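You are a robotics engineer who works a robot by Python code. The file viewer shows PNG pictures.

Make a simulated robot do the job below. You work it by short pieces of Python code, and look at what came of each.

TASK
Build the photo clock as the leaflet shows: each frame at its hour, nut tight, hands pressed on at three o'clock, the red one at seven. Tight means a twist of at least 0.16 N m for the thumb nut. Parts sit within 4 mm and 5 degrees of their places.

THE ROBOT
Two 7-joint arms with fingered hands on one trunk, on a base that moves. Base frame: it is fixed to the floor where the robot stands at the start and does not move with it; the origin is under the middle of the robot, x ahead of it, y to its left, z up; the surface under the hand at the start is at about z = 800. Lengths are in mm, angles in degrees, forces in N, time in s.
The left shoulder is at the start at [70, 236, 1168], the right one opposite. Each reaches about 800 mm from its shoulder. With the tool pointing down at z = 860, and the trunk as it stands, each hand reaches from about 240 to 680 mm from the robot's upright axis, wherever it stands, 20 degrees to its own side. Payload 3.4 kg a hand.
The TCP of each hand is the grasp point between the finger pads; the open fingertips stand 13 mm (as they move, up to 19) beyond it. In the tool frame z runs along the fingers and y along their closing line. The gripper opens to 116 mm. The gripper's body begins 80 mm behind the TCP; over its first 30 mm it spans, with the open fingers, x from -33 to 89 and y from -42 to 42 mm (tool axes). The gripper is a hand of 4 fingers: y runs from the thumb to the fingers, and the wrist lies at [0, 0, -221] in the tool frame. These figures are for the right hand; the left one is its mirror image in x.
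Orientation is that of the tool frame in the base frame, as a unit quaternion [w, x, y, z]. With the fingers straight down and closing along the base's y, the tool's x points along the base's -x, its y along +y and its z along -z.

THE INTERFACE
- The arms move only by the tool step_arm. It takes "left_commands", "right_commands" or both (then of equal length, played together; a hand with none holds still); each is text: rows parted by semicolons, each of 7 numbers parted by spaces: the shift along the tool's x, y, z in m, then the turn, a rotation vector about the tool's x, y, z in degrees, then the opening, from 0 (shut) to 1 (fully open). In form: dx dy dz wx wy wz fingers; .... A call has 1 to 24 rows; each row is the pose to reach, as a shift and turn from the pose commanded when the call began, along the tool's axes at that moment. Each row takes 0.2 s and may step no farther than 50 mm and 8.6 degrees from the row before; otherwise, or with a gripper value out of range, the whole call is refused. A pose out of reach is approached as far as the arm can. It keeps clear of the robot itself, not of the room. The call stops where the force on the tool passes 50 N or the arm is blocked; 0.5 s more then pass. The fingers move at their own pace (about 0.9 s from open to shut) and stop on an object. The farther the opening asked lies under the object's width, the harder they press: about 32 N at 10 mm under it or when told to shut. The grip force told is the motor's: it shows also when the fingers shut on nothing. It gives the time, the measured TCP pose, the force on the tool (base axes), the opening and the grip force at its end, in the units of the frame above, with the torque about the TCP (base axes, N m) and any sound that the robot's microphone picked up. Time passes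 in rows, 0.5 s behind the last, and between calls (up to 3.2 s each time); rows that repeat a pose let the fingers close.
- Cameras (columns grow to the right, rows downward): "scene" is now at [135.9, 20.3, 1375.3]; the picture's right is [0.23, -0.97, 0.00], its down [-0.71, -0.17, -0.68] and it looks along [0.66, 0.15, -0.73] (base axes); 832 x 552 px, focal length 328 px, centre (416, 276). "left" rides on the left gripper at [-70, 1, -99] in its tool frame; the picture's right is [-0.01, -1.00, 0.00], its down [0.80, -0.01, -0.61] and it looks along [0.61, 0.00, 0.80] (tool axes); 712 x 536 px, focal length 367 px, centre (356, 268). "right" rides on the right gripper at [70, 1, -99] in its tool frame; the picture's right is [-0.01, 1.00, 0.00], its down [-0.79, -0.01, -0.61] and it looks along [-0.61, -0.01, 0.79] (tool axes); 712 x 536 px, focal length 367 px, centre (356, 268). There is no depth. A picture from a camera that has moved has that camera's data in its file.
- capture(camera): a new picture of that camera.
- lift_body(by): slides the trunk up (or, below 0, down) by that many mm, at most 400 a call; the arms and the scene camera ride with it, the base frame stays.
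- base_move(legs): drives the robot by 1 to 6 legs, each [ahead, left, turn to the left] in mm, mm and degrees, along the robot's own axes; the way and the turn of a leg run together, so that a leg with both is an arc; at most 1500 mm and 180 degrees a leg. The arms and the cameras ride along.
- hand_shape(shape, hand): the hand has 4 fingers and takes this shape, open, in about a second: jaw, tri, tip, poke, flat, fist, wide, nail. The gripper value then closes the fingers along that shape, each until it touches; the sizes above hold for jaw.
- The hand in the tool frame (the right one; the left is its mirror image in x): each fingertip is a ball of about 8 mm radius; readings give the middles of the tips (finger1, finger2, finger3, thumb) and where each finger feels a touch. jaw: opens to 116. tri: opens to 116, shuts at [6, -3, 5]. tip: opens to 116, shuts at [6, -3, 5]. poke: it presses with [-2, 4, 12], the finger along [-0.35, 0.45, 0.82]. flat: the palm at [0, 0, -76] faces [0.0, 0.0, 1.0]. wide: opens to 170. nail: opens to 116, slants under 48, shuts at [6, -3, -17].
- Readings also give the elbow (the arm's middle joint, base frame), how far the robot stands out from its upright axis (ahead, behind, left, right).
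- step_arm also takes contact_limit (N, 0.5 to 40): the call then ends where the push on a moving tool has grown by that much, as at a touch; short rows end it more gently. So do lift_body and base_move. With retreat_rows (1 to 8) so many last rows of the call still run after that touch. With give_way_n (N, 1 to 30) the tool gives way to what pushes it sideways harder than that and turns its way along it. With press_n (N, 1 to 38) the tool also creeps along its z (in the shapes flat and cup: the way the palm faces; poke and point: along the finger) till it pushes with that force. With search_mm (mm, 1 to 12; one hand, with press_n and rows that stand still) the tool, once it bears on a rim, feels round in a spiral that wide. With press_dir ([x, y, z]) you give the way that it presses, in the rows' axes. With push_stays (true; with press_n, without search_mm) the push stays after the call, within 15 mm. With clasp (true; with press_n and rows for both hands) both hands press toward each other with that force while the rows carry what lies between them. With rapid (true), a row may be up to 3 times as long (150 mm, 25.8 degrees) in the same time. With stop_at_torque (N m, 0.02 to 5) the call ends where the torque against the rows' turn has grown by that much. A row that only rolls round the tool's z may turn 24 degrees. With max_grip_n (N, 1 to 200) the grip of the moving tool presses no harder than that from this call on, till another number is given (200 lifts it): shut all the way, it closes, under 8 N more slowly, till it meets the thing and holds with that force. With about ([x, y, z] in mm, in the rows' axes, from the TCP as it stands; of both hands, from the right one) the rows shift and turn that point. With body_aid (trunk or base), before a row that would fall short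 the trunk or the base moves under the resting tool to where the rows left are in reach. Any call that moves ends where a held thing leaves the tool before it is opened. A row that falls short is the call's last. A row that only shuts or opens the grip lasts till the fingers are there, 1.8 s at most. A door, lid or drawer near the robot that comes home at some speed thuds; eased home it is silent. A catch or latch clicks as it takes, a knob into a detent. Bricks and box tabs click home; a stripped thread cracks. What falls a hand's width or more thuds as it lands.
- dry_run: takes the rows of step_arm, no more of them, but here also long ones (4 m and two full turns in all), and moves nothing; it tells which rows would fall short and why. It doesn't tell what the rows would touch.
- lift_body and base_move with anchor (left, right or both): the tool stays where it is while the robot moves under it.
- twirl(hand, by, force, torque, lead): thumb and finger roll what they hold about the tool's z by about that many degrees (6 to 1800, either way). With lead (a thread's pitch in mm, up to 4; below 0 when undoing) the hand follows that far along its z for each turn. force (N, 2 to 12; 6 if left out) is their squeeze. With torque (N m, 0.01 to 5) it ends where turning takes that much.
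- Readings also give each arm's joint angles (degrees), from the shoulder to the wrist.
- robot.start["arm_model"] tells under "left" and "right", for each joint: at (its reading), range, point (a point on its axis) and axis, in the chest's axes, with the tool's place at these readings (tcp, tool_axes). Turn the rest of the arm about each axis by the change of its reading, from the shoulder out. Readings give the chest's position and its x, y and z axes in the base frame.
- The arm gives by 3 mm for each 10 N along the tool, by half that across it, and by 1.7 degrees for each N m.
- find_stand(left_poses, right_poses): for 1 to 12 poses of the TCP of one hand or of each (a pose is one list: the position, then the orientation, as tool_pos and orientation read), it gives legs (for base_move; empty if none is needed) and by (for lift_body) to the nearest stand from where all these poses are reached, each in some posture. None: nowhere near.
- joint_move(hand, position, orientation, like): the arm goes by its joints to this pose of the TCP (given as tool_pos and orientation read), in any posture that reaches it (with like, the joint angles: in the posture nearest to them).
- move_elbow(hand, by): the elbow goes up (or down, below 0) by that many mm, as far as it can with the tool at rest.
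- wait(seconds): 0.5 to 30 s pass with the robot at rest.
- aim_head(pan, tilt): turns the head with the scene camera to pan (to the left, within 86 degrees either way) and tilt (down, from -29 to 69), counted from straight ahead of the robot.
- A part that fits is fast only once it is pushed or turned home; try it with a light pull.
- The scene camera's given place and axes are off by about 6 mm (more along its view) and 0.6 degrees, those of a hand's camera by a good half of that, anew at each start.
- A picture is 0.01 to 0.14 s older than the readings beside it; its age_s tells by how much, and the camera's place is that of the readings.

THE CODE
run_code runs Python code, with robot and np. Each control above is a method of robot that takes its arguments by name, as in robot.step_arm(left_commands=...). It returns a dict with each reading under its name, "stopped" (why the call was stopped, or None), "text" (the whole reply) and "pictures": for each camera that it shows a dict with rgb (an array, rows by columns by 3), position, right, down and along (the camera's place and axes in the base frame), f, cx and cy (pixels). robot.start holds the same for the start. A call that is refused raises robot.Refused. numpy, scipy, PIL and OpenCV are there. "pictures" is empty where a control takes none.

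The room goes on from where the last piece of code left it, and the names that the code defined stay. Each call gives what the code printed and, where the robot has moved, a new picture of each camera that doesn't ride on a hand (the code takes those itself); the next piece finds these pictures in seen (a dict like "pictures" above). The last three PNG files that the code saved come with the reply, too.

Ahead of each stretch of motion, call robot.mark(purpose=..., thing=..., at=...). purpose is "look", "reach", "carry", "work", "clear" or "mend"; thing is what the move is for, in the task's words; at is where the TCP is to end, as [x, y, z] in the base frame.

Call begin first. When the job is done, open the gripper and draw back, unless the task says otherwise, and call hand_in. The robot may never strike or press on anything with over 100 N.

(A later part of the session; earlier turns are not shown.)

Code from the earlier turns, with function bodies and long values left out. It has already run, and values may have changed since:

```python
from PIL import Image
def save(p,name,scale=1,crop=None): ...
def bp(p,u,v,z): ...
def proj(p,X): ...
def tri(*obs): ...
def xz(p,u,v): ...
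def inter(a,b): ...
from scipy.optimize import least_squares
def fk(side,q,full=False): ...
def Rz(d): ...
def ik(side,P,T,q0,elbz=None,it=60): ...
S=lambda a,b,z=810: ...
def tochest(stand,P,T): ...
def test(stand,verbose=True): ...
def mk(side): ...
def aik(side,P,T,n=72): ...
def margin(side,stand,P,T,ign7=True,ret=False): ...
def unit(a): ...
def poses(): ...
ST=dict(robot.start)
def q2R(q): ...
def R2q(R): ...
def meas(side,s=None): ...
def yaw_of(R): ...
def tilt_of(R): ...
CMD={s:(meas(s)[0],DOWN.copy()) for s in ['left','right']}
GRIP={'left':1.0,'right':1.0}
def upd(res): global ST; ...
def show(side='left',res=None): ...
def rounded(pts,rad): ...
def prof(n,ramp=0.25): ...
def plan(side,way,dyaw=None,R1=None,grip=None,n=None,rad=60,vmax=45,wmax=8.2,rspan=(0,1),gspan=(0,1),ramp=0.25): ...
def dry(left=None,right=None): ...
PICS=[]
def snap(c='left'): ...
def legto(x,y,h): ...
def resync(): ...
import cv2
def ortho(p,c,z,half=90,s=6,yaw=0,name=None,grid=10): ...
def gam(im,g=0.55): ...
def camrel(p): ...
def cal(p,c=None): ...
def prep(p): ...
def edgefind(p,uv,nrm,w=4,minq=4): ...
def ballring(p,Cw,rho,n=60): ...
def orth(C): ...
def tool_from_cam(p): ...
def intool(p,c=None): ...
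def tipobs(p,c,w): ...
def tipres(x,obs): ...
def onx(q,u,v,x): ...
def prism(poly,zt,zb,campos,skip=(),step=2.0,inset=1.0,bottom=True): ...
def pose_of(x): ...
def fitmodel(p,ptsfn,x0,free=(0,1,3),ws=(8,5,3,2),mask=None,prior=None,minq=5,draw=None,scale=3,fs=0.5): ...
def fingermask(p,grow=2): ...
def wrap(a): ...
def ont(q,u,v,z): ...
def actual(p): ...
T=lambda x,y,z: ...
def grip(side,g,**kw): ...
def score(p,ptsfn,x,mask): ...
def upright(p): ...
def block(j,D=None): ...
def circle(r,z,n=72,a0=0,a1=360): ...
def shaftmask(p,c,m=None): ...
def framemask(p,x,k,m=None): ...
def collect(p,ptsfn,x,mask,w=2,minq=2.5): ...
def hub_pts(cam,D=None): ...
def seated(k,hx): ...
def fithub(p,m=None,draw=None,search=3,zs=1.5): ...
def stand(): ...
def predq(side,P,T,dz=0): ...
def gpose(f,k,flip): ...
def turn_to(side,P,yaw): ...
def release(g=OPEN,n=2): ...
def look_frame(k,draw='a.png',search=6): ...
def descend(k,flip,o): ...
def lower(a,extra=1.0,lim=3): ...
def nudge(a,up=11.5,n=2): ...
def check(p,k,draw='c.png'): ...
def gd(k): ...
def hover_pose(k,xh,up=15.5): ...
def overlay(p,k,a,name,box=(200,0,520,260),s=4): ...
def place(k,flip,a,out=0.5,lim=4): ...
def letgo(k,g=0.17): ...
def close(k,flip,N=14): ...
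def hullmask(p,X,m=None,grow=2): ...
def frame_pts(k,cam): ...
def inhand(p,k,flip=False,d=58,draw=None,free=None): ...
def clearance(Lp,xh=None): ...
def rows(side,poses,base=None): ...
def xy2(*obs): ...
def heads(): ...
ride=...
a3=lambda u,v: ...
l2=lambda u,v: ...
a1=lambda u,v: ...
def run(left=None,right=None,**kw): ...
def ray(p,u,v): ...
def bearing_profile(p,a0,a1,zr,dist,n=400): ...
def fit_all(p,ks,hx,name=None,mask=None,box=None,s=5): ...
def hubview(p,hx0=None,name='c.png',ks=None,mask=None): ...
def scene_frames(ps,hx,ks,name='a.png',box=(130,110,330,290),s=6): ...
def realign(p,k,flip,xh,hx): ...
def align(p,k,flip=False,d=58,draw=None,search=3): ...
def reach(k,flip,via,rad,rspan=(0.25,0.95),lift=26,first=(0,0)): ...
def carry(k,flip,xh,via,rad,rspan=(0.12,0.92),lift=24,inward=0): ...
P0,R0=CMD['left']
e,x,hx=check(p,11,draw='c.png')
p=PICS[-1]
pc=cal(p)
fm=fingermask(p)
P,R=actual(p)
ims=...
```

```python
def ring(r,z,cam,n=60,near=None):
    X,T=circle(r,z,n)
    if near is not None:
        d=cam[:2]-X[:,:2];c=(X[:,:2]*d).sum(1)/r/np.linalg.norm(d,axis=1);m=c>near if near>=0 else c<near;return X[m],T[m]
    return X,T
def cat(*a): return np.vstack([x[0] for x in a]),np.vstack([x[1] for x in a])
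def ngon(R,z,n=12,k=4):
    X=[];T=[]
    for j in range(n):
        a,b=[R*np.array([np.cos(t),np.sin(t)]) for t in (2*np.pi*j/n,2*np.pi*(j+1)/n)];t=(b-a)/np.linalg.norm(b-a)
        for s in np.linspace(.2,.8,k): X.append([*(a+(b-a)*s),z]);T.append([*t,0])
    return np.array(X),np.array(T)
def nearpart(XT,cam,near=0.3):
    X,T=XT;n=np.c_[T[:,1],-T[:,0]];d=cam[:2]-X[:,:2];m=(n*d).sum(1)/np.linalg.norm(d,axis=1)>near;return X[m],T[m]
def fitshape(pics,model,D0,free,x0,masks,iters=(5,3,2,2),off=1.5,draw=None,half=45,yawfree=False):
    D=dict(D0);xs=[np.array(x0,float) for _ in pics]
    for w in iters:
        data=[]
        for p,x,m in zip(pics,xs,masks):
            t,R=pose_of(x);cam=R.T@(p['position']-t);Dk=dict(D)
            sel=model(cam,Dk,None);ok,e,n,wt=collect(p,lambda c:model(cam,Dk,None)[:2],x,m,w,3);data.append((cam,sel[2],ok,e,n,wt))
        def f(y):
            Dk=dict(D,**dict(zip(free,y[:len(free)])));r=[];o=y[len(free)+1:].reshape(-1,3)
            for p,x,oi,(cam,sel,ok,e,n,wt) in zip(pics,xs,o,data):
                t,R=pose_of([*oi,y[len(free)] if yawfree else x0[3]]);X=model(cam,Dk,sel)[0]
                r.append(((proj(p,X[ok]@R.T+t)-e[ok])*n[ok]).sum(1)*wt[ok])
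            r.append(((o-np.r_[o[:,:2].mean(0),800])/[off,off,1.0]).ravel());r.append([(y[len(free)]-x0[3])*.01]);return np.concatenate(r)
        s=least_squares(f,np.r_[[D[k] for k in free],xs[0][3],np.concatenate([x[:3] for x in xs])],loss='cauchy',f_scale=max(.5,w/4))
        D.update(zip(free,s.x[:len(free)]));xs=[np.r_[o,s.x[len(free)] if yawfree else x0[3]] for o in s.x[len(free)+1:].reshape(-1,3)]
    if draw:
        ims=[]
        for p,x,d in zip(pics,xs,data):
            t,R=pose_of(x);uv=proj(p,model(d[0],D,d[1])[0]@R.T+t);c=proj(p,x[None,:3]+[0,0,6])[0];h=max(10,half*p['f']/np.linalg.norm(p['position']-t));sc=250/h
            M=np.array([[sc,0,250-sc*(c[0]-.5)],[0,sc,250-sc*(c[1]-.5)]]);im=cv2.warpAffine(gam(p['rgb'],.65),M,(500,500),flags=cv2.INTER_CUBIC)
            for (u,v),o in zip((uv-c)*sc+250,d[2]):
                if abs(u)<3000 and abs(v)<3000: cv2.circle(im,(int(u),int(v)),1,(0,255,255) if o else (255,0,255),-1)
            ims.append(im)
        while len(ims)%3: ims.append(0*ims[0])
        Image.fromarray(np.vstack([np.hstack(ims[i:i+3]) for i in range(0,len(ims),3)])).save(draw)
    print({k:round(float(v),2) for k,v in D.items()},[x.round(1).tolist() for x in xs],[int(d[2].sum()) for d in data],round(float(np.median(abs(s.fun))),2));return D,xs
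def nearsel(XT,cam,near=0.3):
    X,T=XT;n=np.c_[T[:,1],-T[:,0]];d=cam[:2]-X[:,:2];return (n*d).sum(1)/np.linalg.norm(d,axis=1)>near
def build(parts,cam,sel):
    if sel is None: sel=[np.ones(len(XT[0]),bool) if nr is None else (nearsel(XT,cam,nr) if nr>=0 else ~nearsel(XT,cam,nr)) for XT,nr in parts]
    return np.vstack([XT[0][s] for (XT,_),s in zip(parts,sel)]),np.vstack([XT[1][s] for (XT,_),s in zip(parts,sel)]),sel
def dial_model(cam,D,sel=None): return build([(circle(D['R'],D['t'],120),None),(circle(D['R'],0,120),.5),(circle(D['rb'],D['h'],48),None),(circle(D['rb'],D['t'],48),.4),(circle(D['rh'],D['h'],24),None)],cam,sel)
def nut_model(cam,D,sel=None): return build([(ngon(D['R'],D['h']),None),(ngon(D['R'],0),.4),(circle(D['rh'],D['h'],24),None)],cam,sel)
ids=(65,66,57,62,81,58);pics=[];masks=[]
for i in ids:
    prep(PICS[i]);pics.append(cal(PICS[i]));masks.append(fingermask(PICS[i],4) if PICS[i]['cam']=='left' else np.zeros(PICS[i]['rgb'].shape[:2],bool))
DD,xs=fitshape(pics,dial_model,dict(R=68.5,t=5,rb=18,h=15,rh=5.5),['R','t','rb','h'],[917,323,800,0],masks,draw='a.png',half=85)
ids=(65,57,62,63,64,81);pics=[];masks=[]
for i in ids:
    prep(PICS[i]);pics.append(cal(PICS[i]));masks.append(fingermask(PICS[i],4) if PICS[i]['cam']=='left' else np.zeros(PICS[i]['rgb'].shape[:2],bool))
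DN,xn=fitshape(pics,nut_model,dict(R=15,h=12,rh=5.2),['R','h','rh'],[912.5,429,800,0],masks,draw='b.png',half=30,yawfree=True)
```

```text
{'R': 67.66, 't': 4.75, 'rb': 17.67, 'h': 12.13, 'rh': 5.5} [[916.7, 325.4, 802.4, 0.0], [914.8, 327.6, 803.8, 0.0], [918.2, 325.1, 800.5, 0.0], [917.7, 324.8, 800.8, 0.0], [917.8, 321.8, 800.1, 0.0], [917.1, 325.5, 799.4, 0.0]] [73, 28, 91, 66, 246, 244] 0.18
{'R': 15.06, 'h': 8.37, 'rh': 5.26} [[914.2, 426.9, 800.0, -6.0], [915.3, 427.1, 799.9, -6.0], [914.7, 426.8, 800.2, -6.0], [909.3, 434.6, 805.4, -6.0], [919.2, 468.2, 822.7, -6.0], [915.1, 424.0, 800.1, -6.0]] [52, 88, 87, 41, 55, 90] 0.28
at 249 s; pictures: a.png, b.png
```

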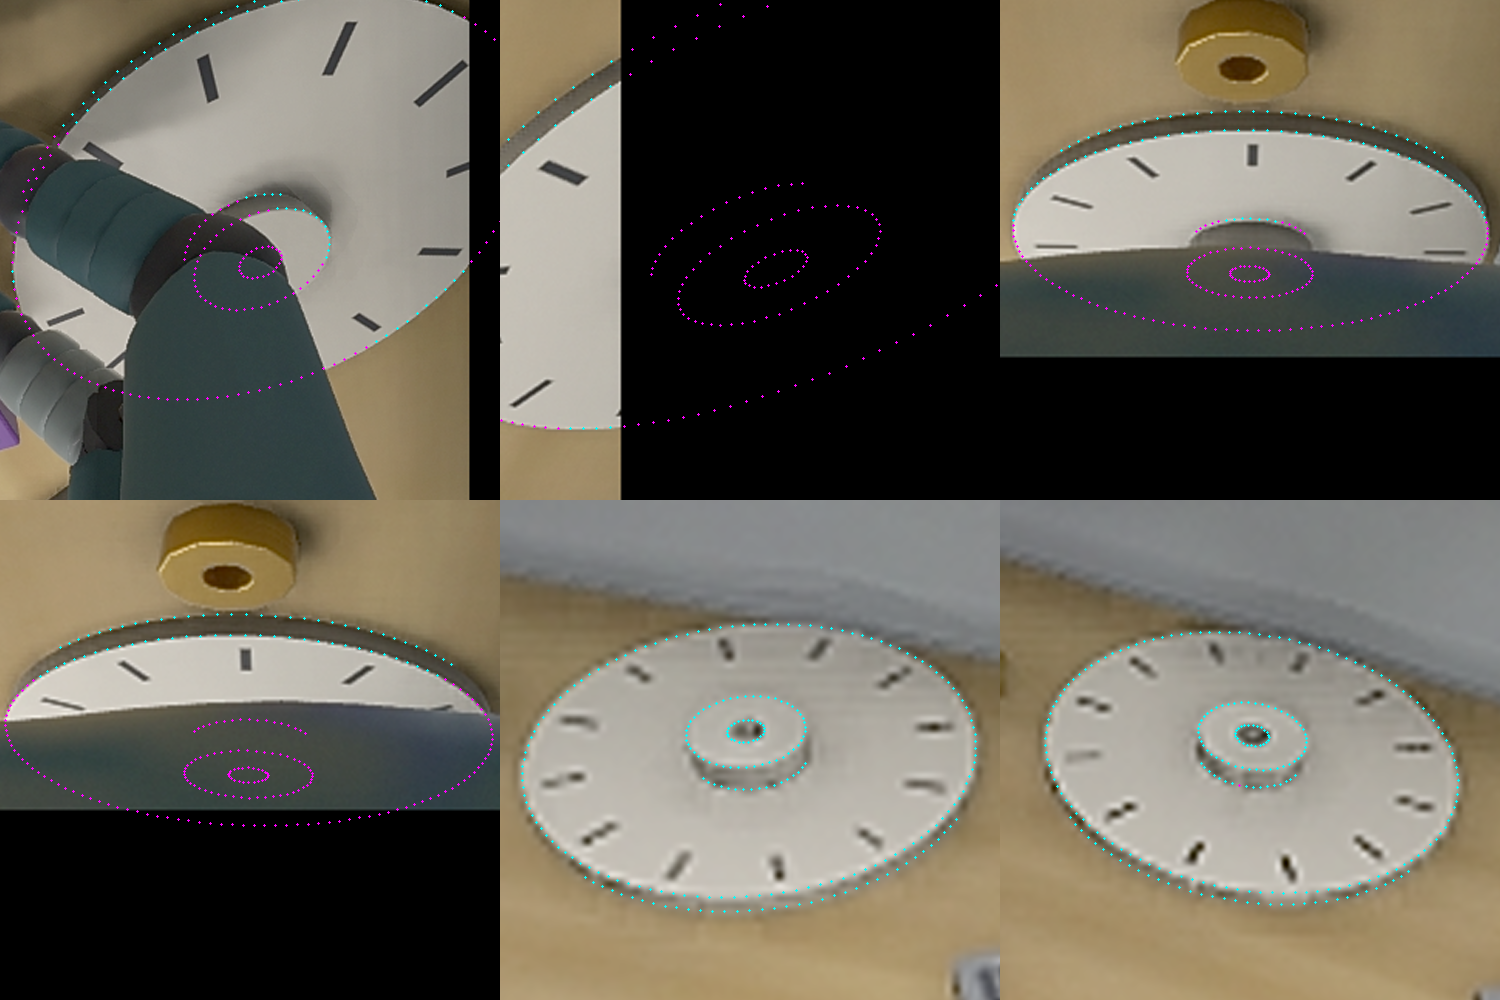

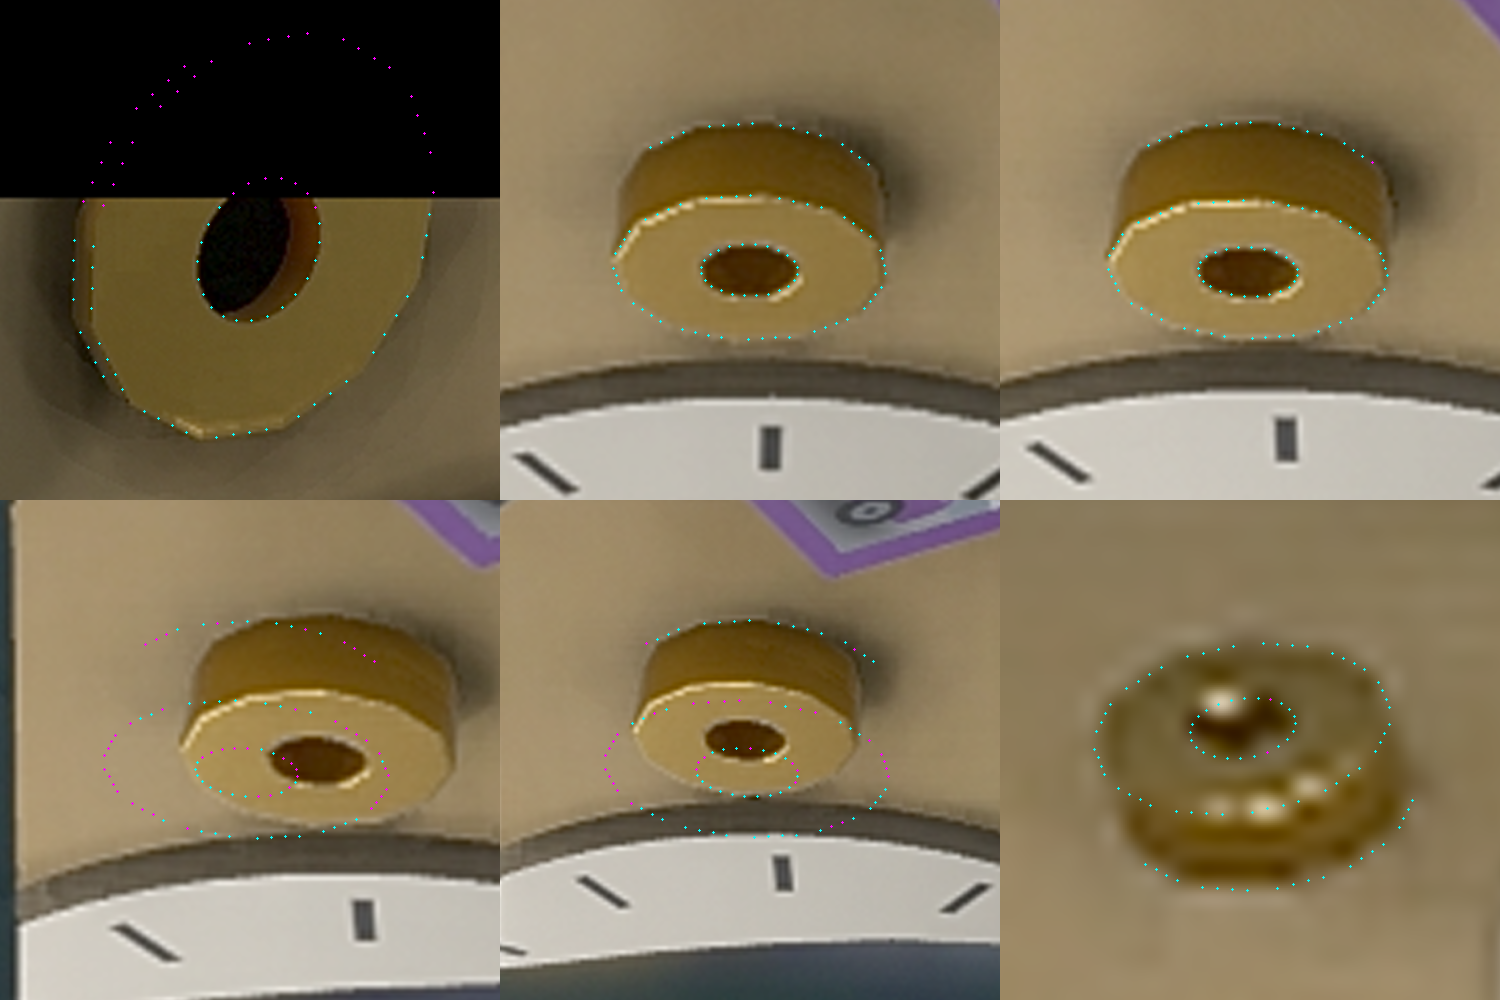

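```python
DD=dict(R=67.8,t=4.8,rb=17.7,h=12.1,rh=5.5);DN=dict(R=15.05,h=8.3,rh=5.25)
DIAL=np.array([917.3,325.0,800,0.]);NUT=np.array([914.7,426.9,800,-6.])
P0,R0=CMD['left'];to=(231,34,-40)
print(legto(*to),ride(P0,to),ride(ST['left_elbow'],to),ride(meas('right')[0],to),ride(ST['right_elbow'],to))
robot.mark(purpose="reach",thing="dial",at=[917.,325.,817.])
run([(P0+[0,0,7],R0,0.17),(P0+[0,0,16.5],R0,0.22),(P0+[0,0,17.5],R0,0.31)]);show()
res=upd(robot.base_move(legs=[[float(v) for v in legto(*to)]]));print(res['stopped'],ST['robot x, y, heading'])
res=upd(robot.aim_head(pan=55,tilt=55))
resync();show();p=snap();save(p,'a.png',1.3)
```

```text
[np.float64(-12.5), np.float64(31.2), -19.9] [881.51 380.01 816.13] [ 578.83  405.81 1061.6 ] [ 277.36 -435.2   979.5 ] [  -4.04 -429.9  1073.5 ]
t 250.5 stopped: None | pos [718.7 549.2 833.1] yaw 51.44 tilt 0.16 F [-0.2, -0.4, 0.1] T [0.01, 0.01, -0.01] w 34.7 g 0.1
   q [71.9, 105.4, -75.8, 75.0, -84.6, 88.1, -48.4] elbow [425.6, 468.3, 1061.5] chest [226.3, 2.2, 1042.0] tips [[-19.2, 25.5, 5.5], [19.8, 25.9, 5.1], [18.7, -25.9, 5.5], [-18.4, -26.3, 4.5]]
    {"left joints allow a turn about the tool's z of": [120.0, -220.0]}
None [224.7, 35.1, -40.1]
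t 253.5 stopped: None | pos [881.9 378.3 832.2] yaw 31.43 tilt 0.26 F [-0.4, 0.6, 0.1] T [-0.02, -0.01, 0.02] w 34.8 g 0.0
   q [71.8, 105.2, -75.7, 74.6, -84.7, 88.2, -48.6] elbow [575.8, 401.7, 1064.0] chest [229.9, 33.2, 1041.6] tips [[-19.2, 25.5, 5.5], [19.8, 25.9, 5.1], [18.7, -25.9, 5.5], [-18.4, -26.3, 4.5]]
at 253 s; pictures: scene, a.png
```

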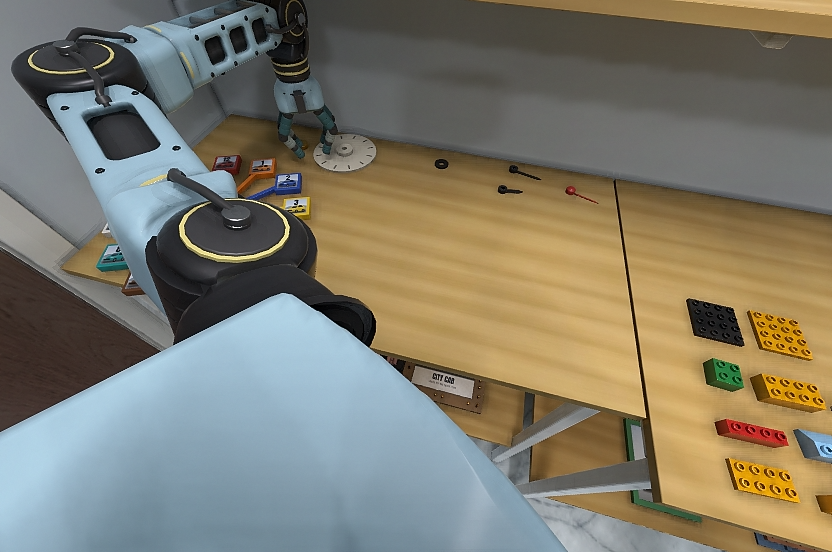

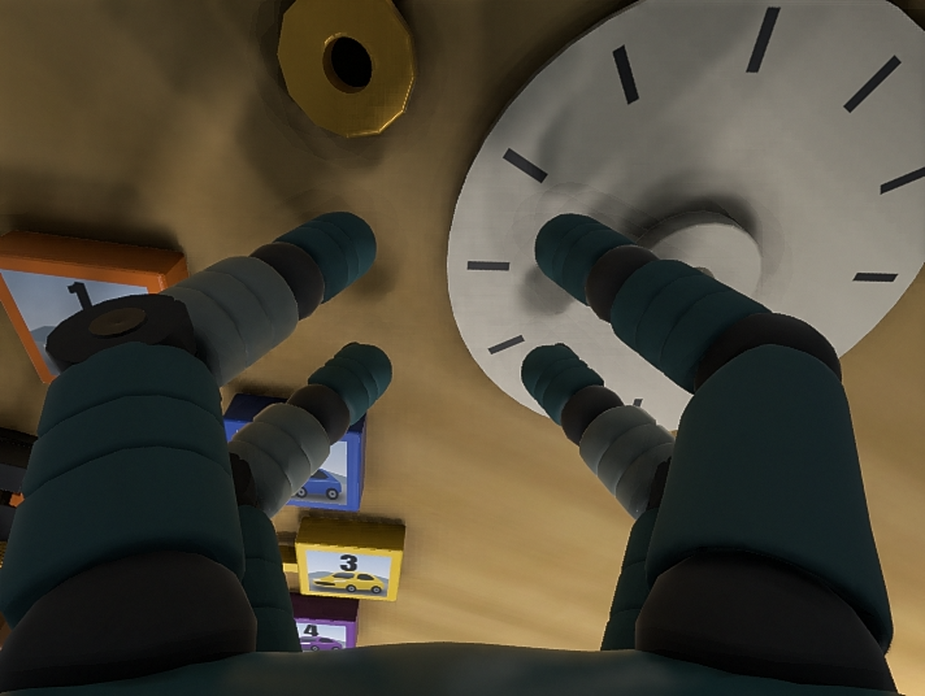

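```python
def tick_pts(t):
    X=[];T=[]
    for j in range(12):
        u=unit(30*j);v=unit(30*j+90)
        for r in np.linspace(52.5,61.5,5):
            for sd in (-1.5,1.5): X.append([*(u*r+v*sd),t]);T.append([*u,0])
    return np.array(X),np.array(T)
def dial_fn(c): return cat(dial_model(c,DD)[:2],tick_pts(DD['t']))
def nut_fn(c): return nut_model(c,DN)[:2]
def locate(p,fn,x0,search=5,step=1.,yaws=(0,),mask=None,draw=None,free=(0,1,2,3),zs=(0,),scale=2,prior={2:1.5},frame='base',ws=(4,3,2,2),minq=3):
    prep(p);pc=cal(p) if frame=='base' else upright(p);rg=np.arange(-search,search+.01,step);x0=np.r_[x0,np.zeros(6-len(x0))]
    b=max((score(pc,fn,x0+[i,j,z,y,0,0],mask),i,j,z,y) for i in rg for j in rg for z in zs for y in yaws)
    return fitmodel(pc,fn,x0+[*b[1:],0,0],free=free,ws=ws,mask=mask,draw=draw,scale=scale,prior=prior,minq=minq)
P_N1=p;fm=fingermask(p,3)
xd,i=locate(p,dial_fn,DIAL,mask=fm,draw='a.png',yaws=(-1,0,1));print('dial',xd,i)
xn_,i=locate(p,nut_fn,NUT,mask=fm,draw='b.png',yaws=(-6,0,6),scale=4);print('nut',xn_,i,actual(p)[0],CMD['left'][0])
NUT=np.r_[xn_[:2],800,xn_[3]]
P0,R0=CMD['left'];Pa,Ra=actual(p);G=P0+np.r_[xd[:2]-Pa[:2],0]
Lp=plan('left',[G],dyaw=wrap(xd[3]+90-yaw_of(Ra)));print(len(Lp),G,dry(Lp).split('\n')[0])
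run(Lp);show();p=snap();fm=fingermask(p,3)
xd,i=locate(p,dial_fn,xd[:4],mask=fm,draw='c.png',yaws=(-1,0,1),search=3);Pa,Ra=actual(p);print('dial',xd,i,'tool',Pa,yaw_of(Ra))
```

```text
dial [917.11 323.74 799.68   0.12   0.     0.  ] (157, 0.28)
nut [914.23 426.17 797.79  -6.51   0.     0.  ] (65, 0.24) [882.33 378.36 831.79] [881.9 378.3 832.2]
8 [916.67 323.68 832.2 ] every row is in reach
t 255.6 stopped: None | pos [916.9 323.1 833.1] yaw 90.16 tilt 0.11 F [0.1, 0.2, 0.4] T [0.01, -0.03, -0.02] w 34.8 g 0.0
   q [69.0, 95.1, -69.1, 70.0, -88.4, 90.6, 15.5] elbow [614.7, 374.7, 1049.8] chest [230.1, 33.0, 1041.6] tips [[-19.2, 25.5, 5.5], [19.8, 25.9, 5.1], [18.7, -25.9, 5.5], [-18.4, -26.3, 4.5]]
    {"left joints allow a turn about the tool's z of": [180.0, -150.0]}
dial [916.23 324.58 799.66   0.07   0.     0.  ] (208, 0.43) tool [916.28 324.8  831.74] 90.15762717783399
at 256 s; pictures: scene, a.png, b.png, c.png
```

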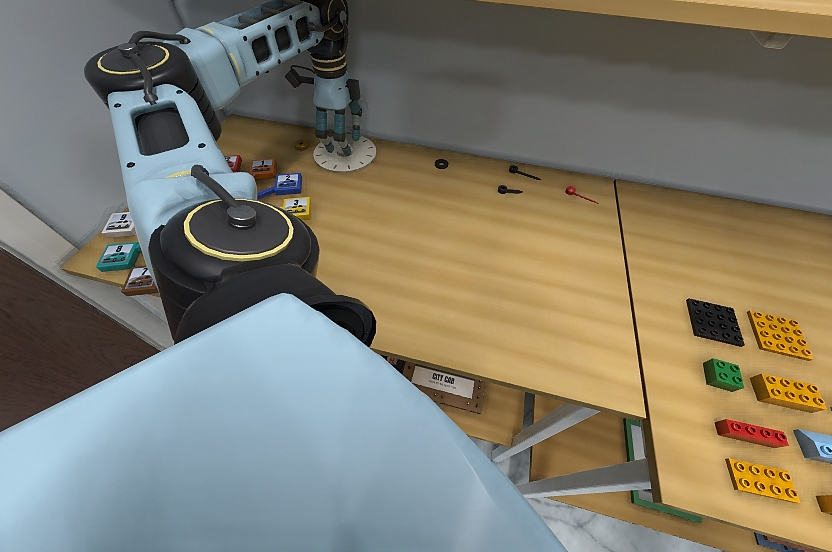

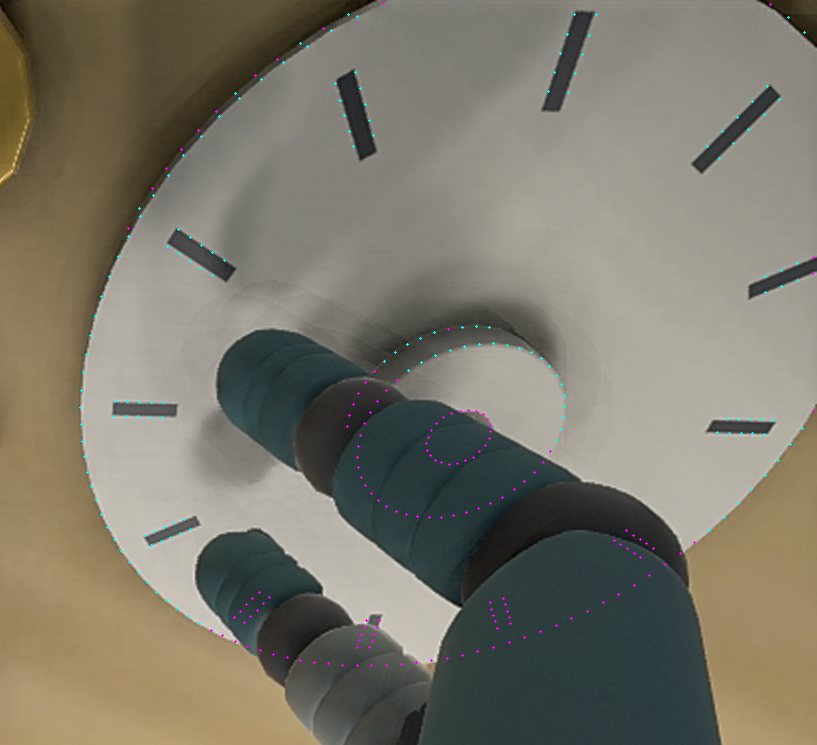

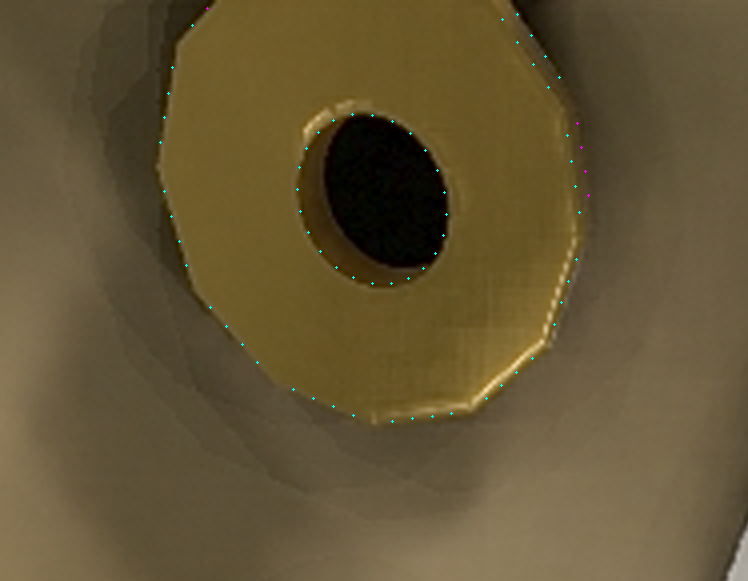

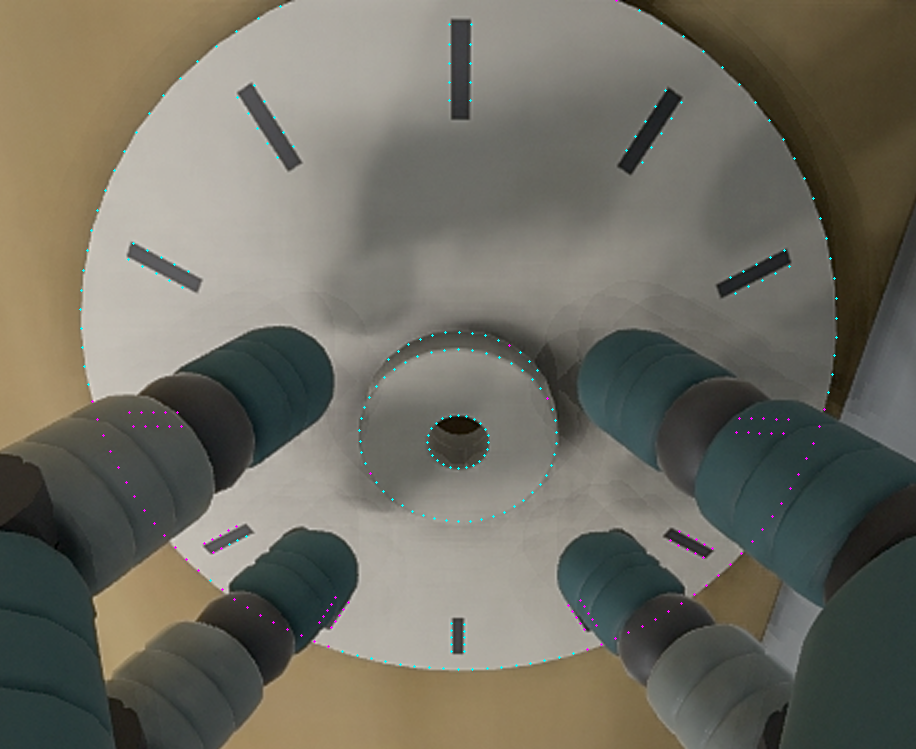

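```python
P0,R0=CMD['left'];h=Pa[2]-(xd[2]+17.9);d=np.r_[xd[:2]-Pa[:2],0]
res=run([(P0+d-[0,0,h*s],R0,0.31) for s in (.35,.65,.85,1.0)],contact_limit=3)
if res['stopped']: CMD['left']=(np.r_[(P0+d)[:2],meas('left')[0][2]],R0)
show();grip('left',0.0,max_grip_n=16);show()
p=snap();fm=fingermask(p,3)
xdh,i=locate(p,dial_fn,[0,0,-17.9,0],mask=fm,draw='c.png',search=2,free=(0,1,2,3,4,5),frame='tool',prior={4:2,5:2});print('in hand',xdh,i)
```

```text
t 256.9 stopped: None | pos [916.4 323.9 819.3] yaw 90.16 tilt 0.11 F [1.3, -0.6, 1.0] T [-0.02, 0.01, 0.0] w 35.0 g 0.0
   q [67.7, 95.2, -70.5, 70.1, -87.3, 88.0, 15.5] elbow [616.1, 373.6, 1049.1] chest [229.8, 32.9, 1041.7] tips [[-19.2, 25.5, 5.5], [19.8, 25.9, 5.1], [18.7, -25.9, 5.5], [-18.4, -26.3, 4.5]]
    {'left_touch': [[-17.5, 28.0, 13.8], None, [18.9, -28.2, 13.8], None], "left joints allow a turn about the tool's z of": [180.0, -150.0]}
t 258.4 stopped: None | pos [915.4 324.2 820.1] yaw 90.00 tilt 0.26 F [-0.7, -1.1, 3.9] T [0.02, -0.04, -0.05] w 12.3 g 15.8
   q [67.7, 95.1, -70.5, 70.1, -87.4, 88.1, 15.5] elbow [616.1, 373.6, 1049.1] chest [229.2, 33.0, 1042.3] tips [[-18.6, 10.4, 3.0], [18.9, 8.0, 1.3], [19.3, -10.7, 2.2], [-20.1, -6.8, 0.6]]
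    {'left_mean force': [-0.11, 0.33, 2.66], 'left_touch': [[-14.0, 8.9, 10.3], [13.6, 8.1, 10.2], [13.3, -9.6, 10.6], [-16.3, -6.9, 8.8]], 'right_mean force': [0.05, -0.18, 0.05], "left joints allow a turn about the tool's z of": [180.0, -150.0]}
in hand [  0.18  -0.97 -19.7   -0.08   0.77   0.18] (136, 0.25)
at 258 s; pictures: scene, c.png
```

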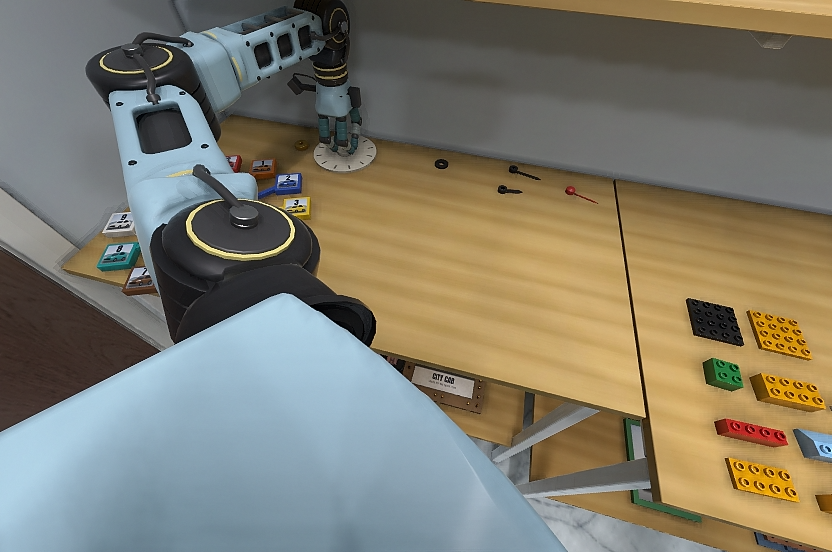

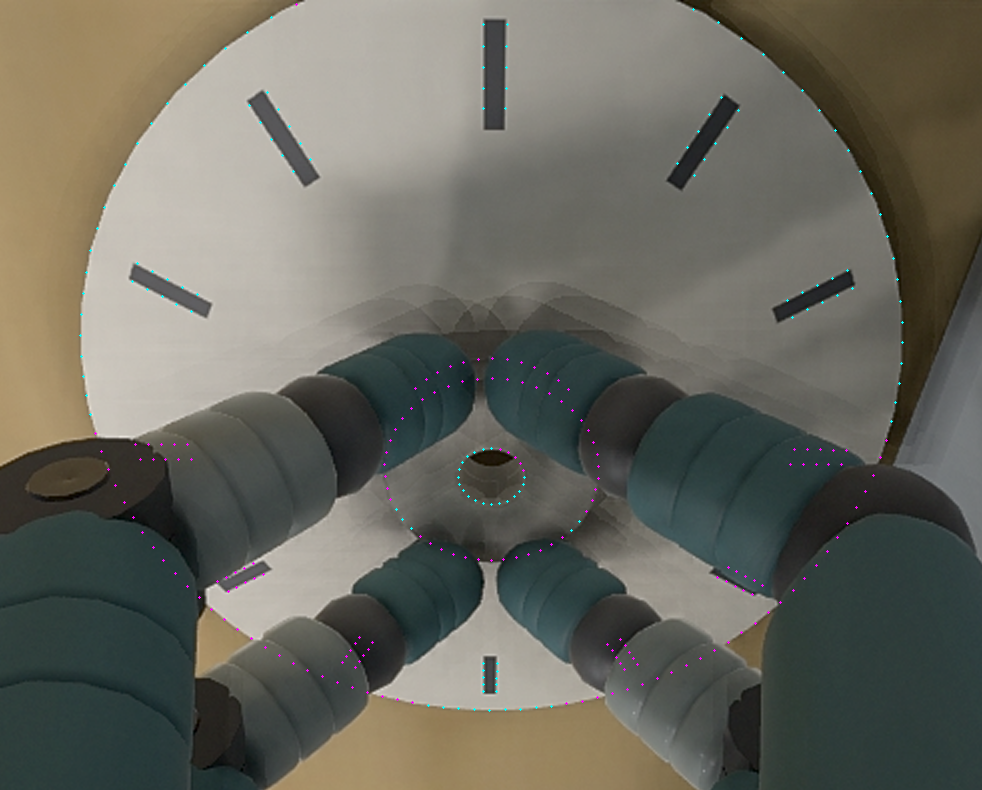

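```python
P0,R0=CMD['left']
robot.mark(purpose="mend",thing="dial",at=[916.,325.,817.])
run([(P0+[0,0,4],R0,0.12),(P0+[-4,0,14],R0,0.3),(P0+[-11,0,21],R0,0.5)])
res=upd(robot.hand_shape(shape='nail',hand='left'));GRIP['left']=1.0;show();print(res['text'][:1500])
p=snap();save(p,'a.png',1.3)
```

```text
t 260.5 stopped: None | pos [905.7 323.1 839.5] yaw 90.16 tilt 0.11 F [0.5, -0.6, -0.4] T [-0.01, 0.05, -0.04] w 113.7 g 0.1
   q [68.4, 98.2, -68.7, 74.5, -87.2, 90.7, 17.1] elbow [605.8, 383.2, 1056.5] chest [230.3, 33.9, 1042.3] tips [[-19.5, 65.6, 5.4], [19.3, 64.7, 5.2], [18.9, -65.4, 5.6], [-17.4, -65.1, 4.6]]
t: 260.5
left_tool_pos: [905.7, 323.1, 839.5]
left_orientation: [-0.001, 0.708, -0.706, 0.0]
left_contact_force: [0.5, -0.6, -0.4]
left_ft_torque: [-0.01, 0.05, -0.04]
left_gripper_width: 113.7
left_grasp_force: 0.1
left_shape: nail
left_fingertips: [[-19.5, 65.6, 5.4], [19.3, 64.7, 5.2], [18.9, -65.4, 5.6], [-17.4, -65.1, 4.6]]
left_joint angles: [68.4, 98.2, -68.7, 74.5, -87.2, 90.7, 17.1]
left_elbow: [605.8, 383.2, 1056.5]
right_tool_pos: [273.7, -435.8, 979.4]
right_orientation: [0.001, 0.423, 0.906, -0.002]
right_contact_force: [0.4, -0.3, -0.2]
right_ft_torque: [-0.02, 0.01, -0.03]
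right_gripper_width: 115.7
right_grasp_force: 0.1
right_shape: jaw
right_fingertips: [[18.6, 66.4, 5.2], [-19.0, 66.3, 5.2], [-18.1, -66.5, 5.1], [19.0, -66.4, 5.5]]
right_joint angles: [123.2, 83.4, -92.2, 123.6, -68.9, 112.9, 144.4]
right_elbow: [-2.1, -431.1, 1073.8]
trunk travel left (down, up): [-549.0, 391.0]
robot x, y, heading: [224.7, 35.1, -40.1]
stands out: [405.0, 263.0, 736.0, 569.0]
chest position: [230.3, 33.9, 1042.3]
chest axes: [[0.7651, -0.644, -0.0014], [0.644, 0.7651, -0.0007], [0.0015, -0.0003, 1.0]]
head pan, tilt: [54.9, 54.9]
at 261 s; pictures: scene, a.png
```

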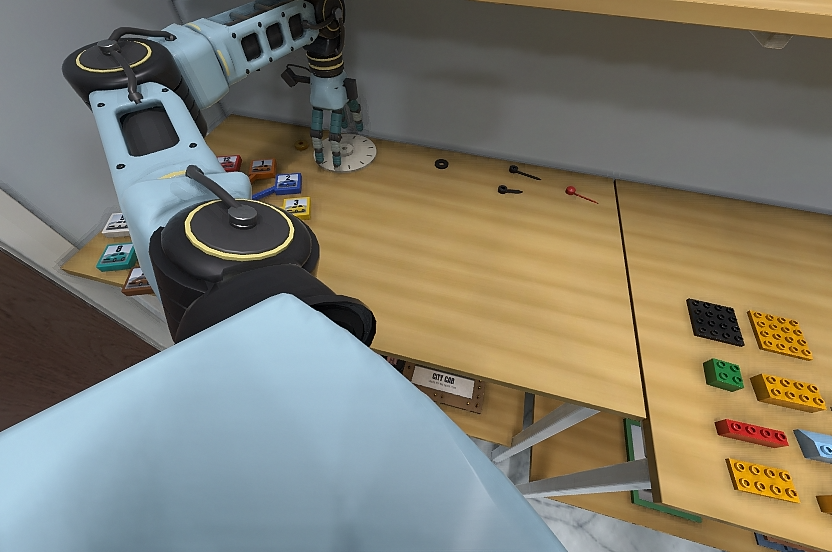

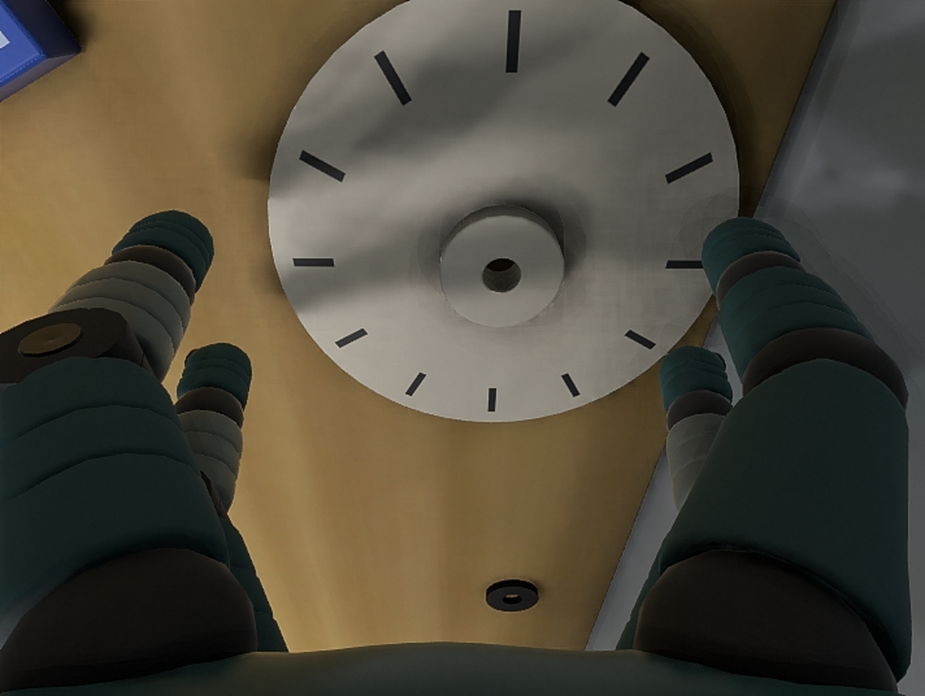

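```python
P_W0=PICS[-1]
P0,R0=CMD['left']
robot.mark(purpose="reach",thing="dial",at=[914.,325.,805.])
run([(P0+[1,0,-1],R0,0.75),(P0+[2,0,-2],R0,0.55),(P0+[3,0,-3],R0,0.40),(P0+[3,0,-3],R0,0.40)]);show()
p=snap();save(p,'a.png',1.5)
ps=snap('scene');Image.fromarray(cv2.resize(gam(ps['rgb'],.7)[40:190,260:410],None,fx=6,fy=6,interpolation=cv2.INTER_CUBIC)).save('b.png')
```

```text
t 262.0 stopped: None | pos [908.3 322.5 837.2] yaw 90.16 tilt 0.11 F [-0.2, -0.3, -1.0] T [0.03, -0.01, -0.01] w 48.8 g 0.0
   q [68.3, 97.3, -68.7, 73.2, -87.5, 90.6, 16.6] elbow [608.3, 380.4, 1055.7] chest [230.3, 33.9, 1042.3] tips [[-19.0, 28.5, -12.5], [19.1, 30.4, -11.3], [20.3, -29.4, -11.0], [-18.8, -28.9, -14.0]]
    {"left joints allow a turn about the tool's z of": [180.0, -150.0]}
at 262 s; pictures: scene, a.png, b.png
```

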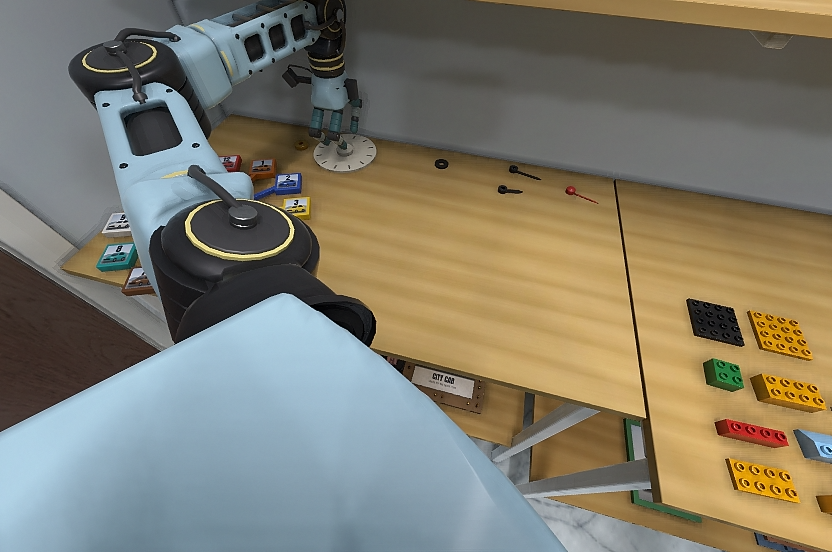

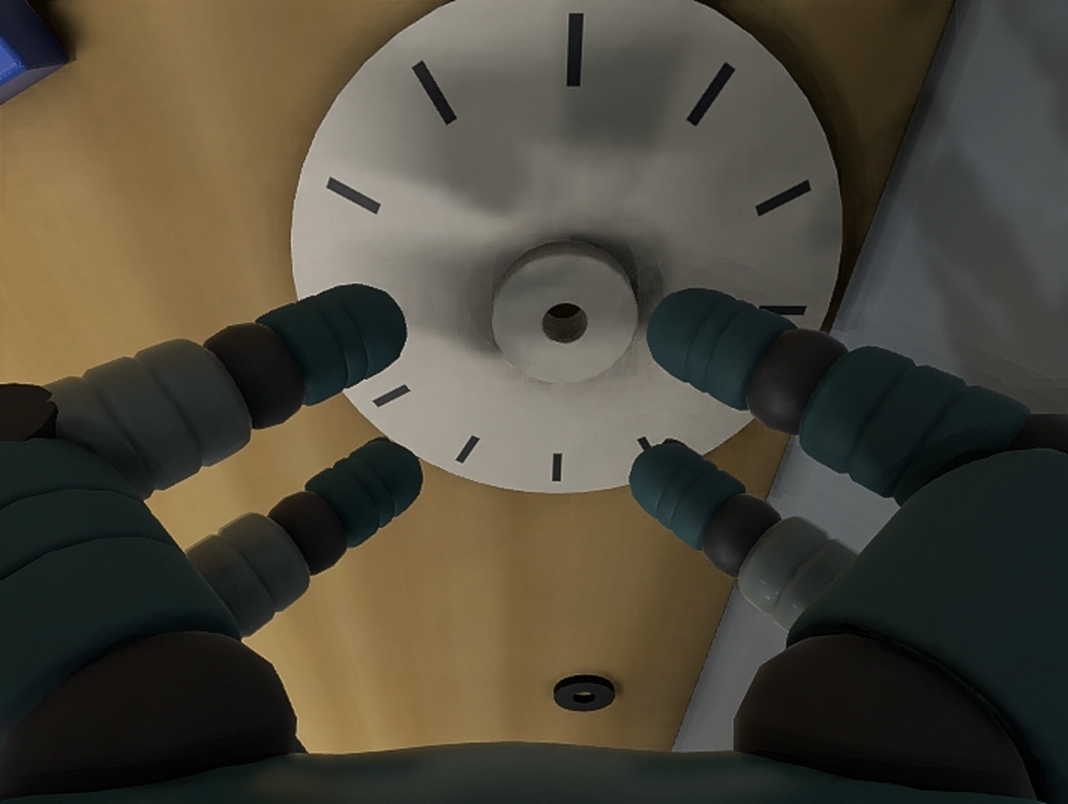

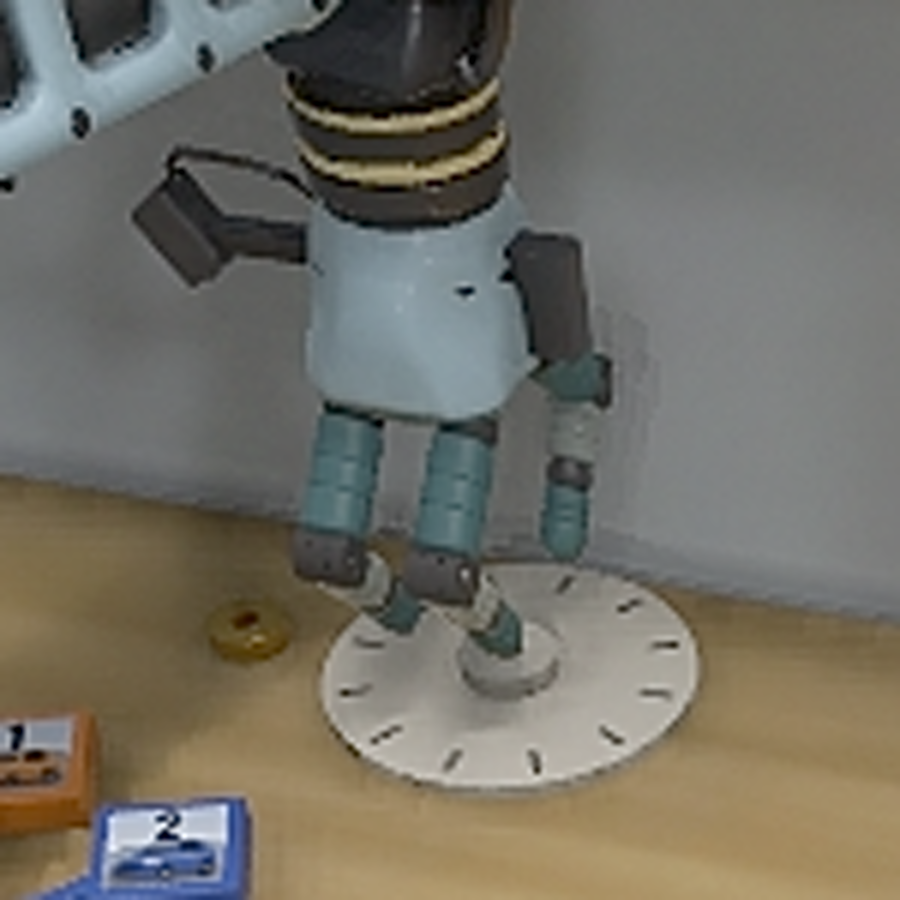

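```python
def nailmask(p,grow=2):
    q=intool(p);m=np.zeros(p['rgb'].shape[:2],np.uint8)
    for t in p['tips']:
        sg=np.sign(t[1]);a=abs(t[1]);kn=np.array([t[0],sg*np.interp(a,[8,29],[52,66]),-48.]);ba=np.array([t[0],sg*36,-84]);dp=np.array([t[0],sg*(a+13),t[2]-13])
        for A,B,r0,r1 in ((t,dp,8.8,9),(dp,kn,9,12),(kn,ba,14,13)):
            for s in np.linspace(0,1,12):
                ring=ballring(q,A+(B-A)*s,r0+(r1-r0)*s,20);cv2.fillConvexPoly(m,np.clip(ring,-3000,3000).astype(np.int32),1)
    m[490:]=1
    return cv2.dilate(m,np.ones((2*grow+1,2*grow+1),np.uint8))>0
p=PICS[-2];nm=nailmask(p);im=p['rgb'].copy();im[nm]=im[nm]//2+[90,0,0];Image.fromarray(im).save('b.png')
xd,i=locate(p,dial_fn,xd[:4],mask=nm,yaws=(-1,0,1),search=3);Pa,Ra=actual(p);print('dial',xd,i,'tool',Pa,yaw_of(Ra))
P0,R0=CMD['left'];psi=48.;G=P0+np.r_[xd[:2]-19*unit(psi)-Pa[:2],(xd[2]+19)-Pa[2]]
Lp=plan('left',[[G[0],G[1],P0[2]-6],G],dyaw=wrap(psi-yaw_of(Ra)),rad=8);print(len(Lp),G,dry(Lp).split('\n')[0])
run(Lp);show();p=snap();nm=nailmask(p)
xd,i=locate(p,dial_fn,xd[:4],mask=nm,draw='c.png',yaws=(-1,0,1),search=3);Pa,Ra=actual(p);print('dial',xd,i,'tool',Pa,yaw_of(Ra),'boss in tool',Ra.T@(xd[:3]+[0,0,4.8]-Pa))
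```

```text
dial [918.88 323.49 799.95   0.36   0.     0.  ] (244, 0.33) tool [909.77 323.63 836.23] 90.18932596867505
6 [905.02 309.2  818.73] every row is in reach
t 263.9 stopped: None | pos [905.2 309.4 817.7] yaw 47.90 tilt 0.32 F [0.1, 0.4, -0.8] T [-0.01, -0.01, 0.01] w 47.2 g 0.0
   q [65.3, 97.2, -69.1, 75.7, -86.3, 87.4, -23.0] elbow [608.9, 381.1, 1054.6] chest [230.4, 33.8, 1042.3] tips [[-19.6, 28.4, -13.8], [19.0, 28.1, -13.9], [18.6, -27.6, -14.5], [-18.6, -27.9, -13.4]]
    {"left joints allow a turn about the tool's z of": [150.0, -190.0]}
dial [917.74 324.   798.96   0.44   0.     0.  ] (220, 0.49) tool [905.66 309.79 818.12] 48.021454354748606 boss in tool [-18.63   0.47  14.38]
at 264 s; pictures: scene, b.png, c.png
```

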